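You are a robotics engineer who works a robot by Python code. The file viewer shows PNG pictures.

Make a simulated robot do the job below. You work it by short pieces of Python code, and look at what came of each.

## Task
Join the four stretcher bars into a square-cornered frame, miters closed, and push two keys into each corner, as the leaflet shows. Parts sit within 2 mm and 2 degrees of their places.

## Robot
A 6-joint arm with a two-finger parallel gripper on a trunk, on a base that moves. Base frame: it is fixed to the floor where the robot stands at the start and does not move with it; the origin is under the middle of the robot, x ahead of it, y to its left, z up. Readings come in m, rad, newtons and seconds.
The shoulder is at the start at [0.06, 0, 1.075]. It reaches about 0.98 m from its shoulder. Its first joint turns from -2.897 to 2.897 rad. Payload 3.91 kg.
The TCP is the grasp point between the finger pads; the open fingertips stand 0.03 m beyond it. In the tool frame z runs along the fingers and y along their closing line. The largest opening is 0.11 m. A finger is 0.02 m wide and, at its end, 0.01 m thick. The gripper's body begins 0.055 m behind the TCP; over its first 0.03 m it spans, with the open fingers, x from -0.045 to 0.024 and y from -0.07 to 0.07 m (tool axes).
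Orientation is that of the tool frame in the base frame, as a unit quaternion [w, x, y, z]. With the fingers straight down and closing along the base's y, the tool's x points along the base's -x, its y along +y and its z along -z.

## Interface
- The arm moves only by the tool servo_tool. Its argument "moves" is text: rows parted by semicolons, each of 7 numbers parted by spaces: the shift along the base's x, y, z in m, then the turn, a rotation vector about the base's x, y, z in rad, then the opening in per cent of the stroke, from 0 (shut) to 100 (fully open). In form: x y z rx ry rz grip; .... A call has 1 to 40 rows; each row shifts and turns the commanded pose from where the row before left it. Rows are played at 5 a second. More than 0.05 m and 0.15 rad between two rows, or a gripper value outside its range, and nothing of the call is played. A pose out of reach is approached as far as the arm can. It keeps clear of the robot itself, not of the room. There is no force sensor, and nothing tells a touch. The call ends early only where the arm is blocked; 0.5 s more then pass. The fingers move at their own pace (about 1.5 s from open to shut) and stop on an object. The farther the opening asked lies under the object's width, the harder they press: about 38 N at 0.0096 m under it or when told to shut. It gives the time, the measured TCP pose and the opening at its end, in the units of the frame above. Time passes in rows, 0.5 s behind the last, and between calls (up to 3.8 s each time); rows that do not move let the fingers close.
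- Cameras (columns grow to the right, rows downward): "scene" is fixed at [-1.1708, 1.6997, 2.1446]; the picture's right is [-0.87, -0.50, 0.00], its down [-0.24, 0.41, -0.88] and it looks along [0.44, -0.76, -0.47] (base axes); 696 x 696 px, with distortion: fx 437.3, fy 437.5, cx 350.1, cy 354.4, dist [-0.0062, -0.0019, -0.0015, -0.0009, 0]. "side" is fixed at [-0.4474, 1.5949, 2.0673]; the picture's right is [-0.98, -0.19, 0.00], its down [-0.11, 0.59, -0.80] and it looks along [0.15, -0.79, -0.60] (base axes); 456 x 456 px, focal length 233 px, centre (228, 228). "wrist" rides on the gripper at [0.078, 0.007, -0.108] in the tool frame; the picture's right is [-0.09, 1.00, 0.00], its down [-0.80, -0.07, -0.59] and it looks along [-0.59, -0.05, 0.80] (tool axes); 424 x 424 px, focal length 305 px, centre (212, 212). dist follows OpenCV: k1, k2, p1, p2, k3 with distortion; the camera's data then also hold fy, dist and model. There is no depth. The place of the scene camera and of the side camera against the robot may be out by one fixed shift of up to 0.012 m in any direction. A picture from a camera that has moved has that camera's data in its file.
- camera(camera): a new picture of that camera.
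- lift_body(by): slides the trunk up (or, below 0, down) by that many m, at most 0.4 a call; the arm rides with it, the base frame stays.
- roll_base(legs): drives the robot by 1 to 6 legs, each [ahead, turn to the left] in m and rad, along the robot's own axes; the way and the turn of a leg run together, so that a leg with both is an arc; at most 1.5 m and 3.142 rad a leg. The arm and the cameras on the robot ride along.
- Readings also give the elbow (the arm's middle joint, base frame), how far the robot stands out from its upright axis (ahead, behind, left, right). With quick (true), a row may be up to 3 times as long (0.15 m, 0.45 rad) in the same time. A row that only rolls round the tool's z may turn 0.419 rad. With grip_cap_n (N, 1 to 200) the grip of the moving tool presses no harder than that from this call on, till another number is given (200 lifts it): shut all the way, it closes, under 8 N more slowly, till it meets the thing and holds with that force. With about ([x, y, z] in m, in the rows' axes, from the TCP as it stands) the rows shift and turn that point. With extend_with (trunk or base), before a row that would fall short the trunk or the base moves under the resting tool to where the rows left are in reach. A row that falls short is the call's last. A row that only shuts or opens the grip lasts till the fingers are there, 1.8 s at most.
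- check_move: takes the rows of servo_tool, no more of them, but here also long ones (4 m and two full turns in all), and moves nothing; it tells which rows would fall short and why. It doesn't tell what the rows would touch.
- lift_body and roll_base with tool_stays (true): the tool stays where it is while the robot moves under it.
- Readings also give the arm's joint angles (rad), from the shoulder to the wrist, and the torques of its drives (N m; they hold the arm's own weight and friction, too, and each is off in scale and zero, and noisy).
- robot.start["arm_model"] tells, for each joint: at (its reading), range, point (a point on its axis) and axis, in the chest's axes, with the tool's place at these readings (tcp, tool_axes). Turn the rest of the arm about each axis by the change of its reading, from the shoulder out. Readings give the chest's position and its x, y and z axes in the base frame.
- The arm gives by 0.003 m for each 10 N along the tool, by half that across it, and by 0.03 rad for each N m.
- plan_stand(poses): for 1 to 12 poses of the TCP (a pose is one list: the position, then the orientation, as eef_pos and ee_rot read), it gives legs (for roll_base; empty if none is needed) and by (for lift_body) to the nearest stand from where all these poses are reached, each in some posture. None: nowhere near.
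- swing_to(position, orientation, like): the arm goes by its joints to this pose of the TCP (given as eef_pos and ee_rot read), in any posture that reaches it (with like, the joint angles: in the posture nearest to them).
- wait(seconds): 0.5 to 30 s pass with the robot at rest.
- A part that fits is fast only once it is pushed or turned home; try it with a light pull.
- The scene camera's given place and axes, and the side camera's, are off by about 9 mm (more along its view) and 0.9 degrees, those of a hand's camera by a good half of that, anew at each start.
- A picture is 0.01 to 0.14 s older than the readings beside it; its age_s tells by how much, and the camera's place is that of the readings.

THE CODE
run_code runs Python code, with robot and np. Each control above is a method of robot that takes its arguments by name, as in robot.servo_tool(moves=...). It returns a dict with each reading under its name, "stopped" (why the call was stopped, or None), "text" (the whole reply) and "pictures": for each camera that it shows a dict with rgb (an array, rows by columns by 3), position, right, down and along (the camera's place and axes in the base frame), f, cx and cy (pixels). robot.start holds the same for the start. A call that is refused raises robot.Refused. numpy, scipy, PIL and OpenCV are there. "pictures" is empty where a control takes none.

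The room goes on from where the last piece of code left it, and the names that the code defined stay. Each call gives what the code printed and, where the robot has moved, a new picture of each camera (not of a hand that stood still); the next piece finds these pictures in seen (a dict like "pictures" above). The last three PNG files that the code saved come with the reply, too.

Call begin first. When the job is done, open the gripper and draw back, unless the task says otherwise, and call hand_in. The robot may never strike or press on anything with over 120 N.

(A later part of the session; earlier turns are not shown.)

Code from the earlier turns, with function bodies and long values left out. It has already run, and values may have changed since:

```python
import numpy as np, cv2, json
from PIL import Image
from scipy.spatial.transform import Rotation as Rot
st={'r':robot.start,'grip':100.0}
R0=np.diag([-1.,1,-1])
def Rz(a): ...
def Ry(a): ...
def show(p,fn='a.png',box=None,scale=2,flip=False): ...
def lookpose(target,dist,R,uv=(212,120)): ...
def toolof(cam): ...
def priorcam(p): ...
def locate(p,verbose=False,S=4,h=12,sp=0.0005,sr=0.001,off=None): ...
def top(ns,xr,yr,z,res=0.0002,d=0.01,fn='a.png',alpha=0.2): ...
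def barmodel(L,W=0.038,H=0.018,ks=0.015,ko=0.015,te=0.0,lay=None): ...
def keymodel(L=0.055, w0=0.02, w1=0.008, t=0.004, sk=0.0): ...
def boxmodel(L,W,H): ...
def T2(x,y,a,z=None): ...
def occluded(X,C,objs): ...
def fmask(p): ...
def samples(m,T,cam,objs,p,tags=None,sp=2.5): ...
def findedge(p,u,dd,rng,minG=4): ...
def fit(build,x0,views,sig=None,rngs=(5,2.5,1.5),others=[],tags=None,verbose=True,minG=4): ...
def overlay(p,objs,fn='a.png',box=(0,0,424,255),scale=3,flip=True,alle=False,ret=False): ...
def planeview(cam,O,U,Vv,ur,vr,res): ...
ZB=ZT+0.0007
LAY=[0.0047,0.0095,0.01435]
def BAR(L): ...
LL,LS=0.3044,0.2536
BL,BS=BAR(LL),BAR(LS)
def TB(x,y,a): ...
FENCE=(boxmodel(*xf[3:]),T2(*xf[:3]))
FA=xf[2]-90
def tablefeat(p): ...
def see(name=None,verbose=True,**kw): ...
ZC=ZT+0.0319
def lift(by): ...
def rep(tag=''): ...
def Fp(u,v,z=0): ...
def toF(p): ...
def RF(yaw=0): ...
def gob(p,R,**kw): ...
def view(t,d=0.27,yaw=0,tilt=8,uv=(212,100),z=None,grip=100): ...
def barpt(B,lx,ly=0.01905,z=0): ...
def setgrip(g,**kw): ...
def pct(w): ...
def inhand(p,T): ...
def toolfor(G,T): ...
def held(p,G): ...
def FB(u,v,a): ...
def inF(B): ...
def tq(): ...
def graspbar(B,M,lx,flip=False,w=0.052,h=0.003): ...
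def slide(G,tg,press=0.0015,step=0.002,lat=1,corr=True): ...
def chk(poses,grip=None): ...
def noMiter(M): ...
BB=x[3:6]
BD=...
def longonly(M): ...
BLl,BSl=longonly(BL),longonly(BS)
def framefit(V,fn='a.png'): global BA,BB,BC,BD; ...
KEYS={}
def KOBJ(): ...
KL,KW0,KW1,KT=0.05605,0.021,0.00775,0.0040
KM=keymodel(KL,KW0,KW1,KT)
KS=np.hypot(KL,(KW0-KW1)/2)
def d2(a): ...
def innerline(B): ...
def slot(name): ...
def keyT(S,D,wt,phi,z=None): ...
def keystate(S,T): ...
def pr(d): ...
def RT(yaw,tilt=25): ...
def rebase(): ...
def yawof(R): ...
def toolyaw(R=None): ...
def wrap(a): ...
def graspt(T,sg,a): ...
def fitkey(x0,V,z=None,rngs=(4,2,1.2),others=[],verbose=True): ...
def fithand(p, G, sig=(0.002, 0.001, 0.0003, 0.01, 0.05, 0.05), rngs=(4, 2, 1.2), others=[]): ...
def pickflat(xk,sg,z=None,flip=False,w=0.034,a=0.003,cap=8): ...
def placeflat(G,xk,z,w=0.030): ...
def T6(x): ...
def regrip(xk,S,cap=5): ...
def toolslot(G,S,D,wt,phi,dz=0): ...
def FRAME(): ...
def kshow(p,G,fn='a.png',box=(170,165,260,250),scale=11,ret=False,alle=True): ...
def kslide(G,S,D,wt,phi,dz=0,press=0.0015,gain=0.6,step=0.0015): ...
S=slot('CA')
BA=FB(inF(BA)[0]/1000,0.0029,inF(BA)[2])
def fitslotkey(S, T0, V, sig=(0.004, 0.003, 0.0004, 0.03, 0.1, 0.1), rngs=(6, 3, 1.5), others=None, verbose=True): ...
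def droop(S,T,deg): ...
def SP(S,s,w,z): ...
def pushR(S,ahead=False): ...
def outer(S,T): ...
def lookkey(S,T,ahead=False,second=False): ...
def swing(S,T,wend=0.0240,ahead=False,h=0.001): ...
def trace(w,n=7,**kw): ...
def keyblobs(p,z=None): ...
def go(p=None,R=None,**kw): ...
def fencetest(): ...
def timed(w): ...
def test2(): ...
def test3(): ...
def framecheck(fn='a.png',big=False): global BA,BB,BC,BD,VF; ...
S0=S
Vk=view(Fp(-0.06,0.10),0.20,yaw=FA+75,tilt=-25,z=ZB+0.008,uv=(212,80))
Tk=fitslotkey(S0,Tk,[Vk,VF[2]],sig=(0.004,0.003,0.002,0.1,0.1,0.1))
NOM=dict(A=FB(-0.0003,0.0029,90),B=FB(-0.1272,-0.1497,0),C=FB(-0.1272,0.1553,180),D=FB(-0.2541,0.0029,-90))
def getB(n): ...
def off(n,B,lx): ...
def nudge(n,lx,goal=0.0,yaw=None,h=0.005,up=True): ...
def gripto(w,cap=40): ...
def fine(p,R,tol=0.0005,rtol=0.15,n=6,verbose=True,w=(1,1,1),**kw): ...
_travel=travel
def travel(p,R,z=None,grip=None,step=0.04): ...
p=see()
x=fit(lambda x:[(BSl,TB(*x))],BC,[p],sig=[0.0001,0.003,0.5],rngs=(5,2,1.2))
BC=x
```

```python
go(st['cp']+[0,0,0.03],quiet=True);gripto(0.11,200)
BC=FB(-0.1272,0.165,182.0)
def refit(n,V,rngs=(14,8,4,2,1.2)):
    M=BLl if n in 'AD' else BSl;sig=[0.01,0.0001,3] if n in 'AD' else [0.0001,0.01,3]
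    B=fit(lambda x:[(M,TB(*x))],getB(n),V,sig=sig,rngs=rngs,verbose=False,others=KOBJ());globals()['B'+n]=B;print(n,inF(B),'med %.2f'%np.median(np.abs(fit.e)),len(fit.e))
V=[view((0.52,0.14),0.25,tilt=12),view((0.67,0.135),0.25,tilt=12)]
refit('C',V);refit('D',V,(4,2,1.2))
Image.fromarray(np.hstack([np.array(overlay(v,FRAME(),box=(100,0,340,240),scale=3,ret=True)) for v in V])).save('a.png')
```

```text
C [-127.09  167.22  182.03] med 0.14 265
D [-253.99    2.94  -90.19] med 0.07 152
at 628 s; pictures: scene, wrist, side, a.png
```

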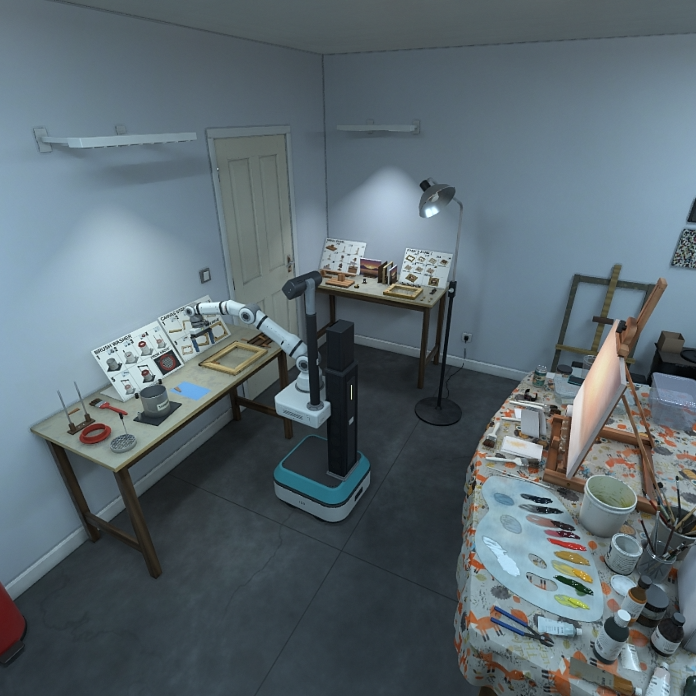

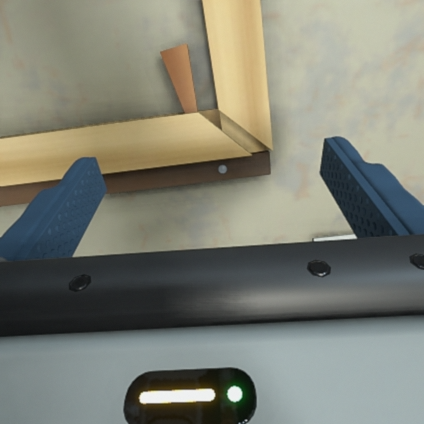

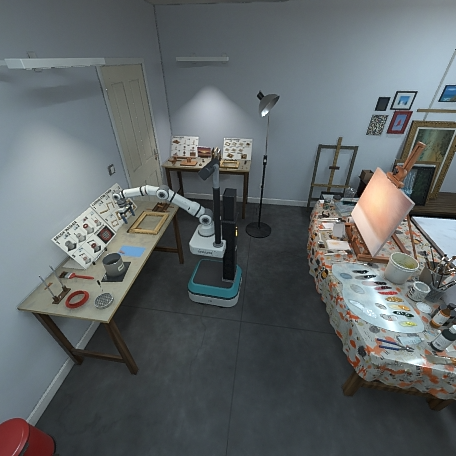

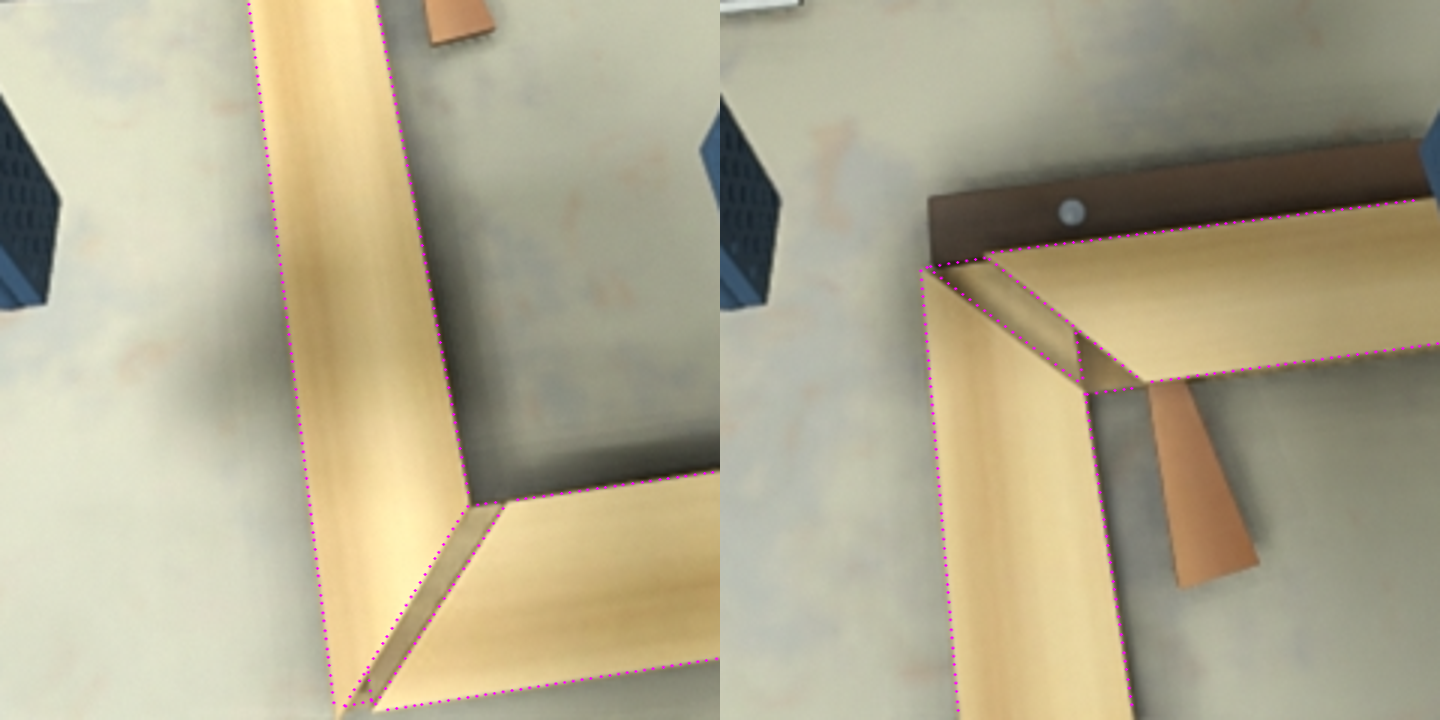

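```python
BC=fit(lambda x:[(BS,TB(*x))],BC-[0.001,0,0],V,rngs=(3,2,1.2),others=[(BL,TB(*BA)),(BL,TB(*BD))]);print(inF(BC))
gripto(0.052,200)
G=graspbar(BC,BS,0,flip=True)
for dv in (0.009,0.006,0.003,0.0015,0.0012):
    t,R=toolfor(G,TB(*FB(-0.1272,0.1553+dv,180)))
    gob(t-[0,0,0.0005],R,step=0.0015,hold=1);p=see(verbose=False);e=p['t']-t;er=Rot.from_matrix(p['Rt']@R.T).as_rotvec()
    st['bias']=st['bias']+0.6*e*[1,1,0];st['rb']=st['rb']+[0,0,0.6*er[2]]
    Th=held(p,G);BC=np.r_[Th[1][:2],yawof(Th[0])%360];print(inF(BC),tq())
setgrip(pct(0.050));go(st['cp']+[0,0,0.05],quiet=True);setgrip(100)
V=[view((0.52,0.14),0.25,tilt=12),view((0.67,0.135),0.25,tilt=12)]
refit('C',V,(4,2,1.2))
Image.fromarray(np.hstack([np.array(overlay(v,[],box=(130,20,310,240),scale=4,ret=True)) for v in V])).save('a.png')
```

```text
fit [  0.58758   0.16883 184.79634] n 341 med|e| 0.15 sd [0.00008 0.00003 0.02334]
[-128.04  167.22  182.03]
fine 2 err mm [ 0.93 -0.32  0.73] deg [-0.12  0.01  0.06] n 55 open 0.0519
fine 2 err mm [0.49 0.32 0.35] deg [-0.1   0.01  0.05] n 35 open 0.0519
open 0.0375
fit [  0.5876    0.16856 184.74684] n 151 med|e| 0.15 sd [0.0005  0.00006 0.04825]
moved by [ 0.01 -0.27 -0.05]
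[-126.98  165.11  180.07] [  0.64 -23.06  -8.07  -0.08  -0.13   0.16]
[-127.05  162.47  179.78] [  0.75 -22.05  -6.66  -0.21   0.04   0.07]
[-127.15  157.28  179.78] [  0.97 -21.95  -6.53  -0.26   0.05   0.03]
[-127.23  156.98  180.03] [ -0.01 -21.86  -6.31  -0.3   -0.24  -0.1 ]
[-127.25  156.88  180.15] [ -0.27 -21.14  -7.12   0.01   0.25  -0.15]
C [-127.25  156.87  180.25] med 0.12 264
at 644 s; pictures: scene, wrist, side, a.png
```

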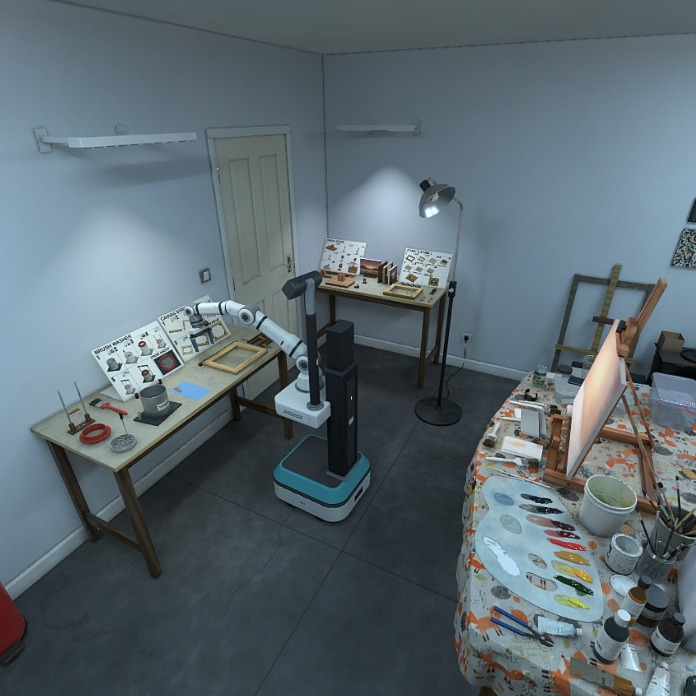

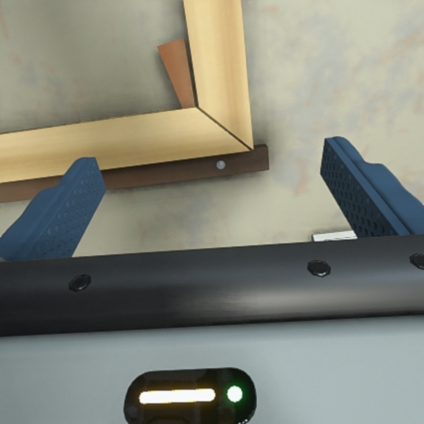

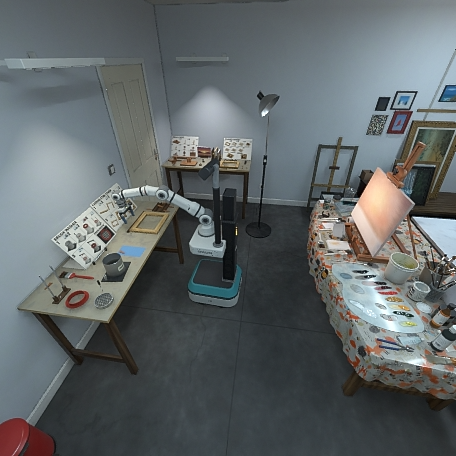

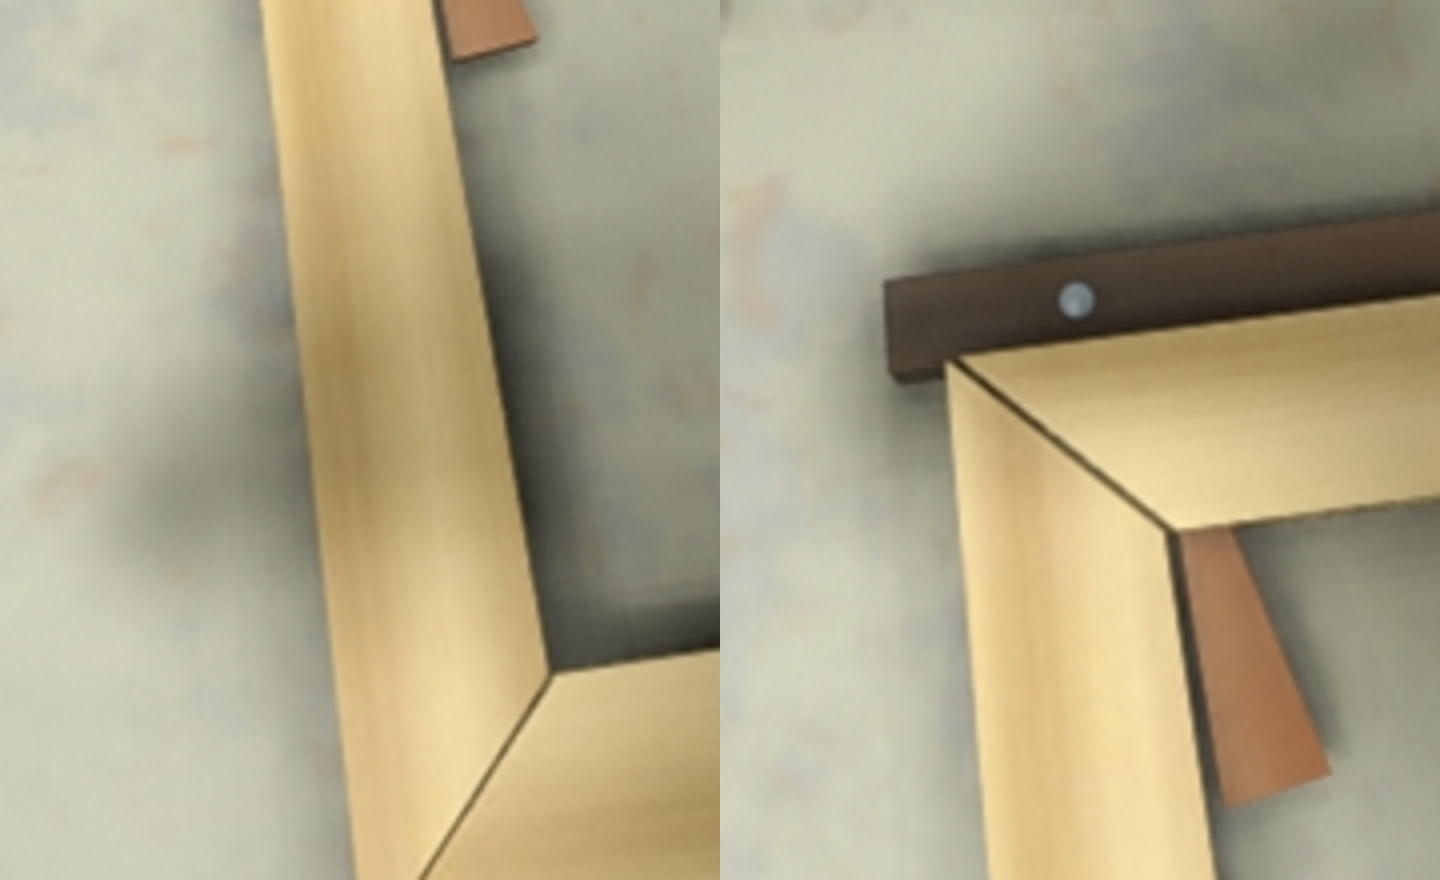

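```python
def gripto(w,cap=200):
    if w==0 and st['r']['opening']<0.008 and not st.get('tight'): setgrip(pct(0.015),grip_cap_n=200)
    for i in range(5):
        o=setgrip(pct(w),grip_cap_n=cap)
        if abs(o-w)<0.0015:
            if w==0: o=setgrip(0)
            st['tight']=(w==0);return o
    raise RuntimeError('gripper not at %.4f: %.4f'%(w,o))
def travel(p,R,z=None,grip=None,step=0.04):
    _travel(p,R,z,None,step)
    if grip is not None: gripto(grip/100*0.11)
KEYS['CA']=Tk
nudge('C',-0.03,goal=0.1)
show(st['p'],'b.png',box=(100,60,320,255),scale=4,flip=True)
go(st['cp']+[0,0,0.03],quiet=True,grip=100)
framecheck()
```

```text
nudge C steps 3 finger 0.22 out at lx -0.08, ends -0.32 0.30
A [-0.39  2.9  89.92] B [-127.25 -149.73   -0.1 ] C [-127.25  155.27  179.83] D [-254.      2.94  -90.17] size 253.61 305.0
at 662 s; pictures: scene, wrist, side, b.png, a.png
```

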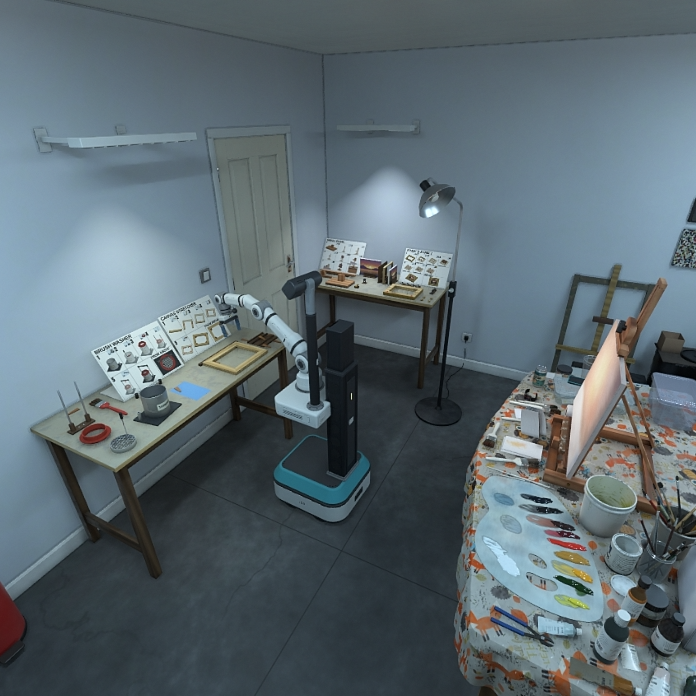

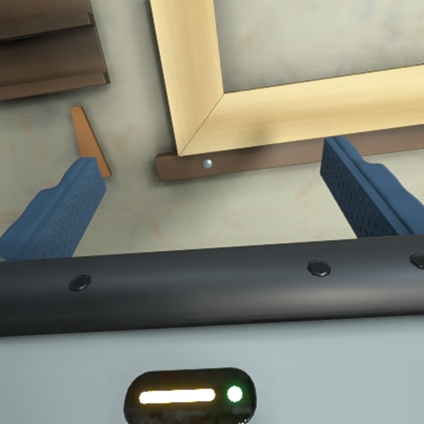

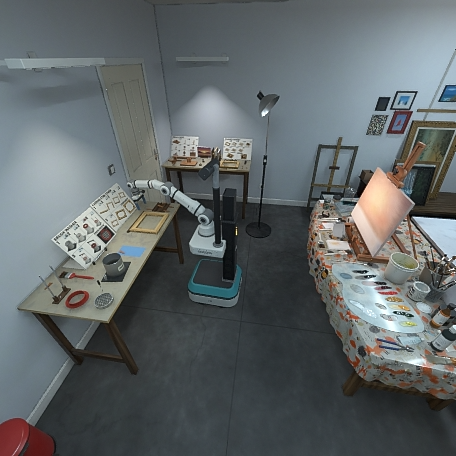

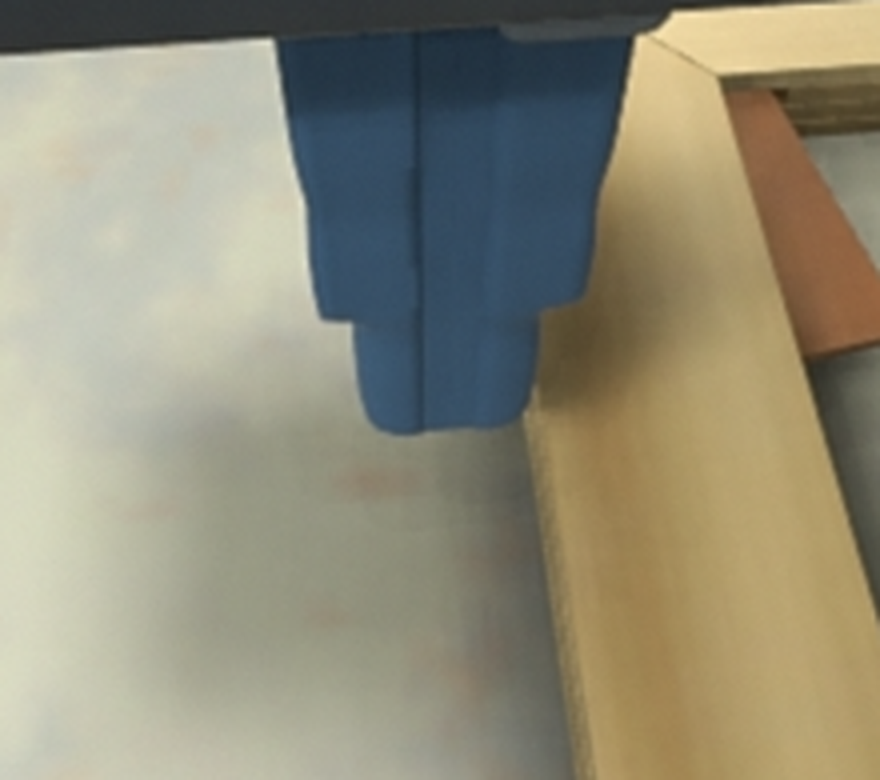

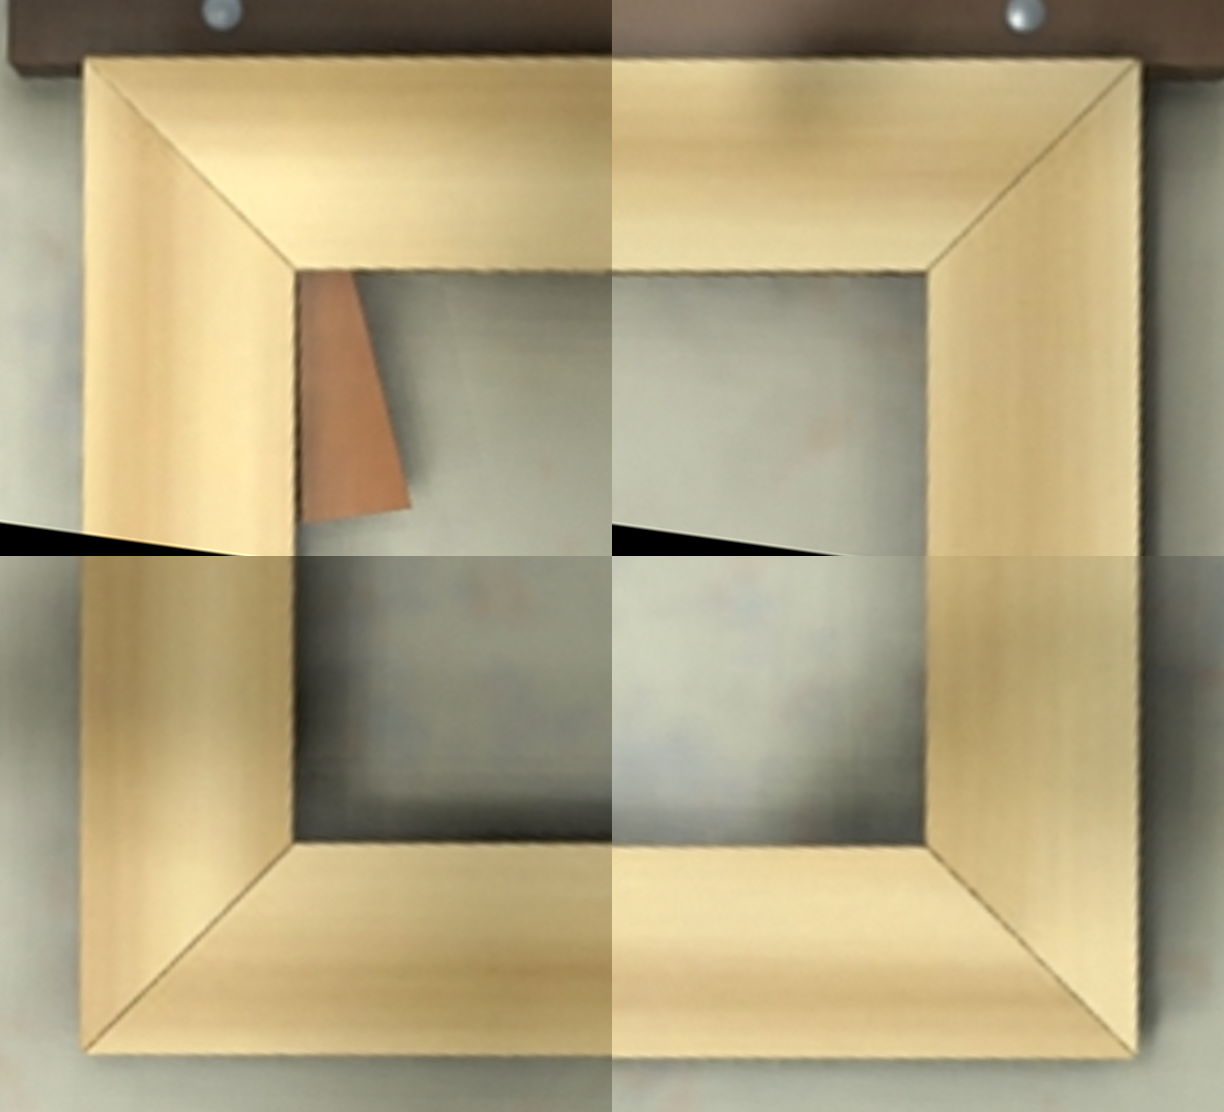

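```python
def blockpt(S,sh,wh,h): return SP(S,sh+0.0084,wh+0.0131,ZC+h)
def pushkey(S,T,s_end,h0,h1,w_end=0.0003,ahead=False,lift=True):
    ks=keystate(S,T);s0=ks['sh']/1000;w0=max(ks['wh']/1000,w_end);R=pushR(S,ahead)
    a=blockpt(S,s0+0.004,w0,h0)
    travel(a+[0,0,0.03],R,z=ZC+0.03,grip=0,step=0.025)
    fine(a+[0,0,0.024-h0],R,tol=0.001,rtol=0.4,n=2,verbose=False)
    fine(a,R,tol=0.0006,rtol=0.4,n=4,step=0.006,verbose=False)
    def path(s):
        f=np.clip((s0-s)/max(s0-s_end-0.001,0.002),0,1)
        return blockpt(S,s,w0+(w_end-w0)*f,h0+(h1-h0)*min(1,f*1.25))
    s=s0+0.004
    while s>s_end+0.0021:
        s=max(s-0.004,s_end+0.002);t=path(s);gob(t,R,step=0.001,hold=1);p=see(verbose=False);e=p['t']-t
        st['bias']=st['bias']+0.5*e
        print('  s %.1f err s %.2f w %.2f z %.2f'%(s*1000,e@S['es']*1000,e@S['ew']*1000,e[2]*1000),'n',p['nm'],tq()[[0,2,4]])
    return finish(S,s,s_end,w_end,h1,R,lift)
def finish(S,s,s_end,w_end,h1,R,lift=True):
    p=st['p']
    for i in range(12):
        act=(p['t']-S['O'])@S['es']-0.0084
        if act<s_end+0.0004: break
        s-=max(0.0004,min(0.001,(act-s_end)*0.5));gob(blockpt(S,s,w_end,h1),R,hold=1);p=see(verbose=False)
        if s<s_end-0.003: break
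    e=p['t']-blockpt(S,s_end,w_end,h1);print('  end: head at s %.2f, err w %.2f z %.2f'%(act*1000,e@S['ew']*1000,e[2]*1000),'aim %.1f'%(s*1000),tq()[[0,2,4]])
    st['pend']=p
    if lift:
        gob(blockpt(S,s+0.005,w_end+0.001,h1),R,step=0.003);gob(blockpt(S,s+0.005,w_end+0.001,0.035),R,step=0.012)
    return act
def keyviews(S):
    c=SP(S,0.018,0.010,0);z=ZB+S['h']
    a=np.degrees(np.arctan2(-S['ew'][1],-S['ew'][0]));b=S['ang']+180;V=[]
    az=np.degrees(np.arctan2(c[1],c[0]-0.06))
    for yaw,tl in ((a+wrap(b-a)*0.25,-28),(a+wrap(b-a)*0.75,5)):
        rel=wrap(yaw-az)
        if abs(rel)>160: yaw=az+160*np.sign(rel)
        R=Rz(yaw)@Ry(tl)@R0;t=lookpose((c[0],c[1],z),0.18,R,(212,70))
        travel(t,R,z=ZC+0.04);V.append(see(verbose=False))
    return V
def checkkey(n,T0,fn='a.png'):
    S=slot(n);V=keyviews(S)
    T=fitslotkey(S,T0,V,sig=(0.004,0.002,0.001,0.05,0.1,0.1),rngs=(5,2.5,1.2));KEYS[n]=T
    ims=[overlay(v,[],box=(152,20,272,130),scale=6,ret=True) for v in V];im2=[overlay(v,KOBJ()+FRAME(),box=(152,20,272,130),scale=6,ret=True) for v in V]
    Image.fromarray(np.vstack([np.hstack([np.array(i) for i in ims]),np.hstack([np.array(i) for i in im2])])).save(fn);st['V']=V
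    return T
S=slot('CA');print(pr(keystate(S,Tk)))
act=pushkey(S,Tk,0.036,0.0025,0.006)
Tk=checkkey('CA',droop(S,keyT(S,KS-act,0.0005,0),3.5))
```

```text
D 8.54 wt 0.51 sh 47.59 wh 2.29 phi 1.81 ztip 0.10 zhead -5.56 pitch 5.80 roll 0.67
  s 47.6 err s -0.48 w 0.87 z -1.12 n 33 [ 0.13 -8.53 -0.17]
  s 43.6 err s 0.73 w -0.96 z -0.30 n 37 [-0.19 -8.5  -0.07]
  s 39.6 err s 0.61 w 0.93 z -0.49 n 32 [-0.3  -7.77 -0.03]
  s 38.0 err s -0.23 w 0.38 z 0.73 n 32 [-0.28 -8.34  0.04]
  end: head at s 36.30, err w 0.17 z 0.84 aim 36.3 [ 0.18 -8.38 -0.05]
CA D 20.27 wt -0.06 sh 36.08 wh -0.23 phi -0.17 ztip 0.80 zhead -2.16 pitch 3.03 roll -1.57 | n 85 med 0.07 sd [0.06 0.14 0.38] [1.49 0.58 0.27]
at 683 s; pictures: scene, wrist, side, a.png
```

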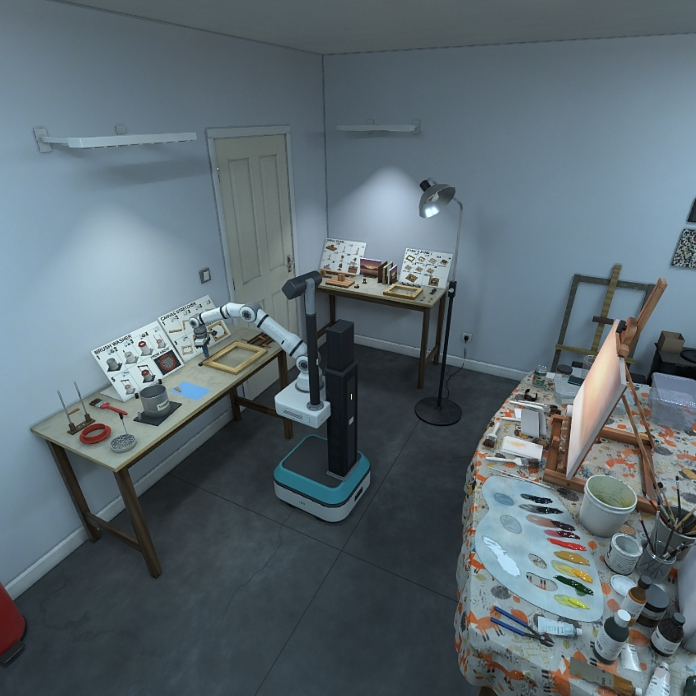

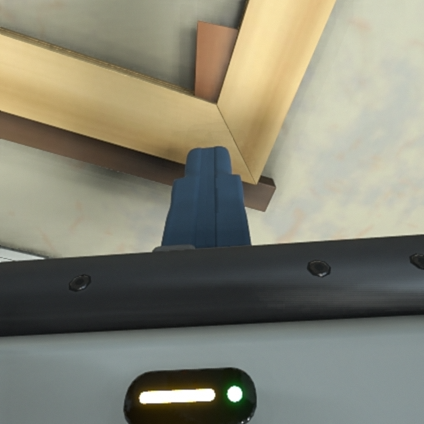

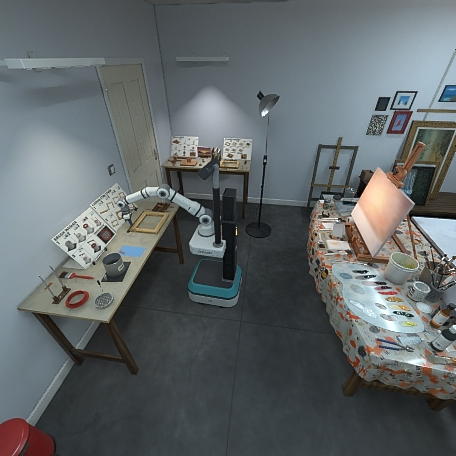

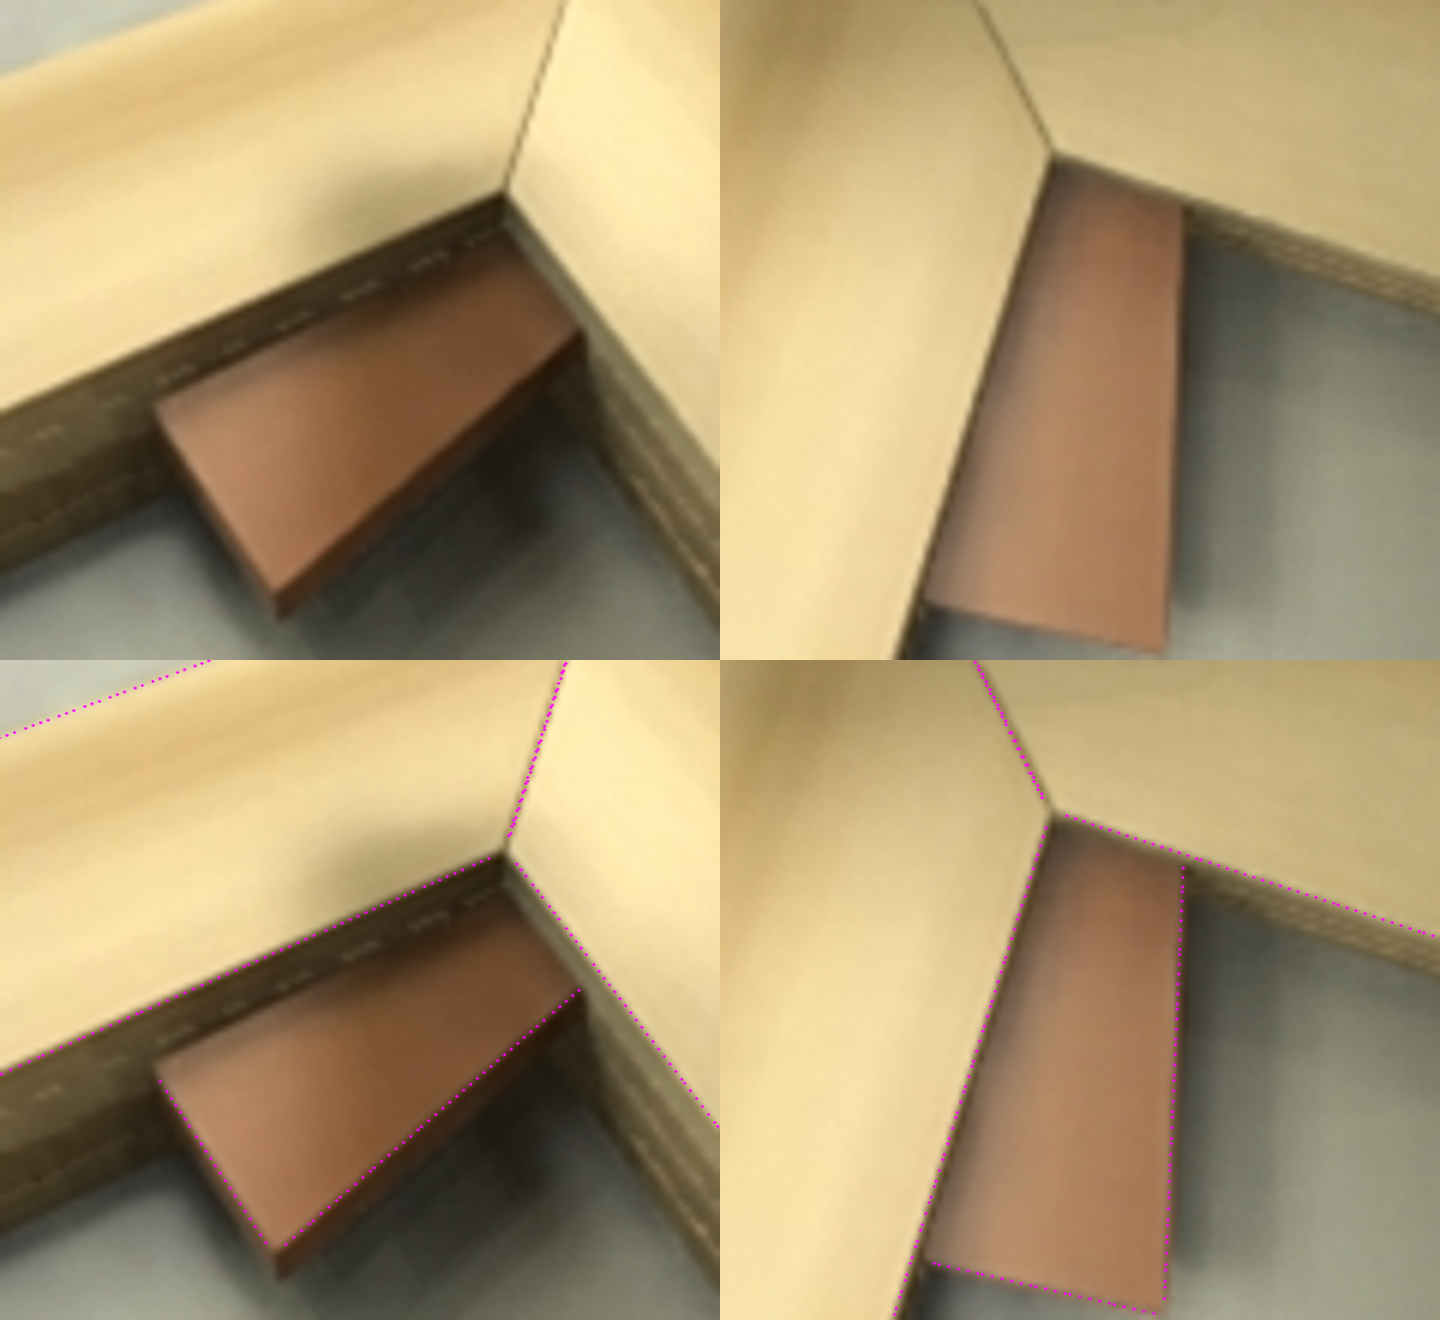

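```python
act=pushkey(S,Tk,0.0321,0.005,0.0075,w_end=0.0)
Tk=checkkey('CA',droop(S,keyT(S,KS-act,0.0003,0),2))
```

```text
s 36.1 err s 0.67 w -0.34 z 1.89 n 35 [ 0.07 -7.89 -0.03]
  s 34.1 err s -0.74 w 0.45 z 0.57 n 32 [-0.19 -7.97 -0.05]
  end: head at s 32.07, err w 0.79 z 0.04 aim 32.8 [ 0.13 -8.44 -0.06]
CA D 24.54 wt -0.39 sh 31.85 wh -0.10 phi 0.29 ztip 0.49 zhead -1.76 pitch 2.30 roll -1.21 | n 76 med 0.06 sd [0.07 0.15 0.4 ] [1.43 0.66 0.28]
at 698 s; pictures: scene, wrist, side, a.png
```

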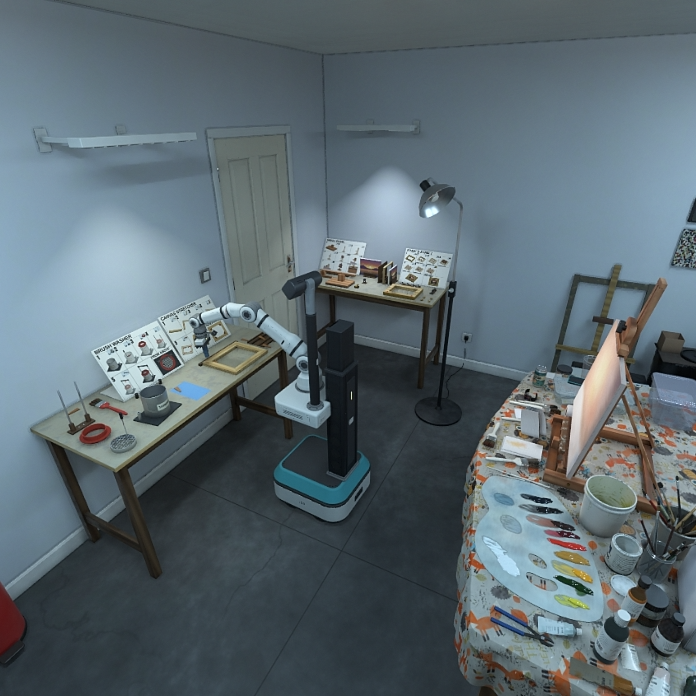

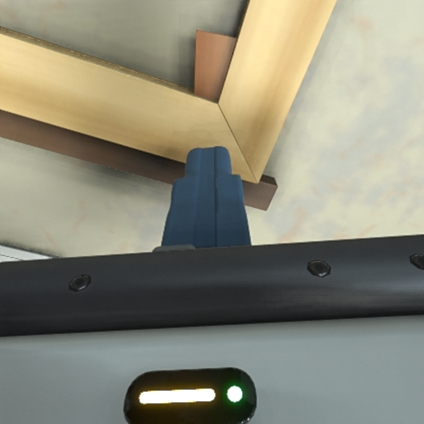

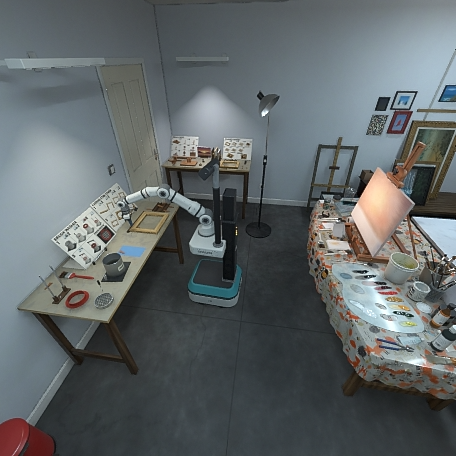

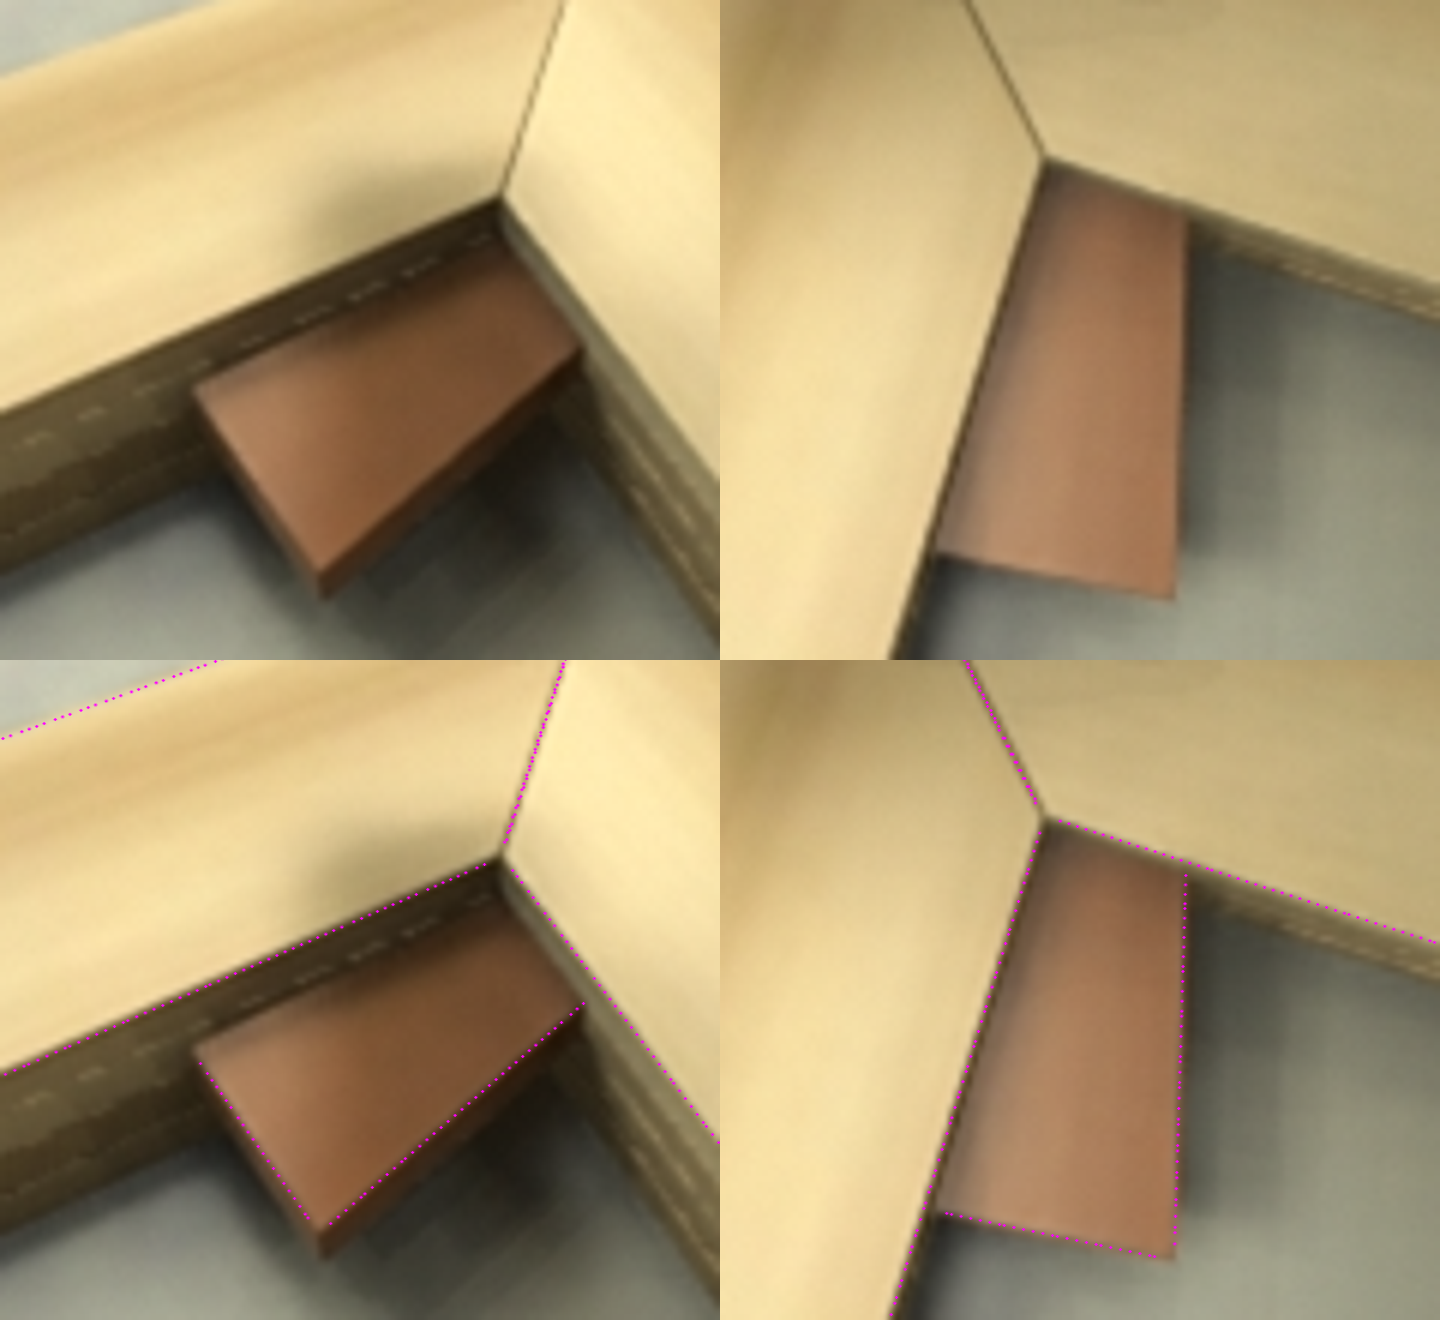

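```python
def sideview(S,tilt=-42,d=0.175,turn=0.0):
    a=np.degrees(np.arctan2(-S['ew'][1],-S['ew'][0]));b=S['ang']+180;c=SP(S,0.018,0.008,ZB+S['h'])
    R=Rz(a+wrap(b-a)*turn)@Ry(tilt)@R0;t=lookpose(c,d,R,(212,60))
    assert t[2]>ZC+0.035,t
    travel(t,R,z=ZC+0.04,step=0.025);return see(verbose=False)
def edgeline(p,S,T,which):
    "height profile of the key's top edge on a vertical plane through that edge"
    sg=S['sg']*(1 if which=='in' else -1)
    A=T[0]@[0,sg*KW0/2,KT]+T[1];B=T[0]@[KL,sg*KW1/2,KT]+T[1];U=(B-A)*[1,1,0];U/=np.linalg.norm(U);A=np.r_[A[:2],ZB]
    return planeview(p['cam'],A,U,np.array([0,0,1.]),(-0.012,0.034),(-0.001,0.021),0.00005)
S=slot('CA');pv=sideview(S);print(pv['nm'],pv['t'])
Ks=np.vstack([edgeline(pv,S,Tk,'in'),edgeline(pv,S,Tk,'out')]);Ks=np.clip(Ks*1.6,0,255).astype(np.uint8)
for k in range(0,21):
    for o in (0,440):
        for x0 in (0,300,600,890): cv2.line(Ks,(x0,o+420-20*k),(x0+(24 if k%5==0 else 10),o+420-20*k),(255,0,255),1)
Image.fromarray(Ks).save('b.png')
def shrunk(O): return [(barmodel((LL if m is BL else LS),0.0373,0.01905,ks=0.0139,ko=0.005,te=0.0005,lay=LAY),T) for m,T in O]
def fitslotkey(S,T0,V,sig=(0.004,0.003,0.0004,0.03,0.1,0.1),rngs=(6,3,1.5),verbose=True):
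    ks=keystate(S,T0);c=np.array([KL-max(ks['D'],4)/1000*0.6,0,KT/2])
    def mk(x):
        R=T0[0]@Rot.from_rotvec(x[3:]).as_matrix();return (R,T0[1]+T0[0]@(c+x[:3])-R@c)
    FR=FRAME();i='ABCD'.index(S['name'][0]);FR[i]=shrunk([FR[i]])[0]
    oth=FR+[(KM,T) for n,T in KEYS.items() if n!=S['name']]
    x=fit(lambda x:[(KM,mk(x))],np.zeros(6),V,sig=sig,rngs=rngs,verbose=False,others=oth)
    T=mk(x)
    if verbose: print(S['name'],pr(keystate(S,T)),'| n',len(fit.e),'med %.2f'%np.median(np.abs(fit.e)),'sd',(fit.sd[:3]*1000).round(2),np.degrees(fit.sd[3:]).round(2))
    return T
Tk=fitslotkey(S,Tk,st['V']+[pv],sig=(0.004,0.002,0.001,0.05,0.1,0.1),rngs=(2,1.2))
show(pv,box=(140,10,290,120),scale=9,flip=True)
```

```text
0 [0.6653 0.1064 0.9095]
CA D 24.46 wt -0.52 sh 31.95 wh -0.16 phi 0.37 ztip 0.27 zhead -1.56 pitch 1.87 roll -0.58 | n 186 med 0.15 sd [0.06 0.14 0.17] [0.26 0.35 0.27]
at 701 s; pictures: scene, wrist, side, b.png, a.png
```

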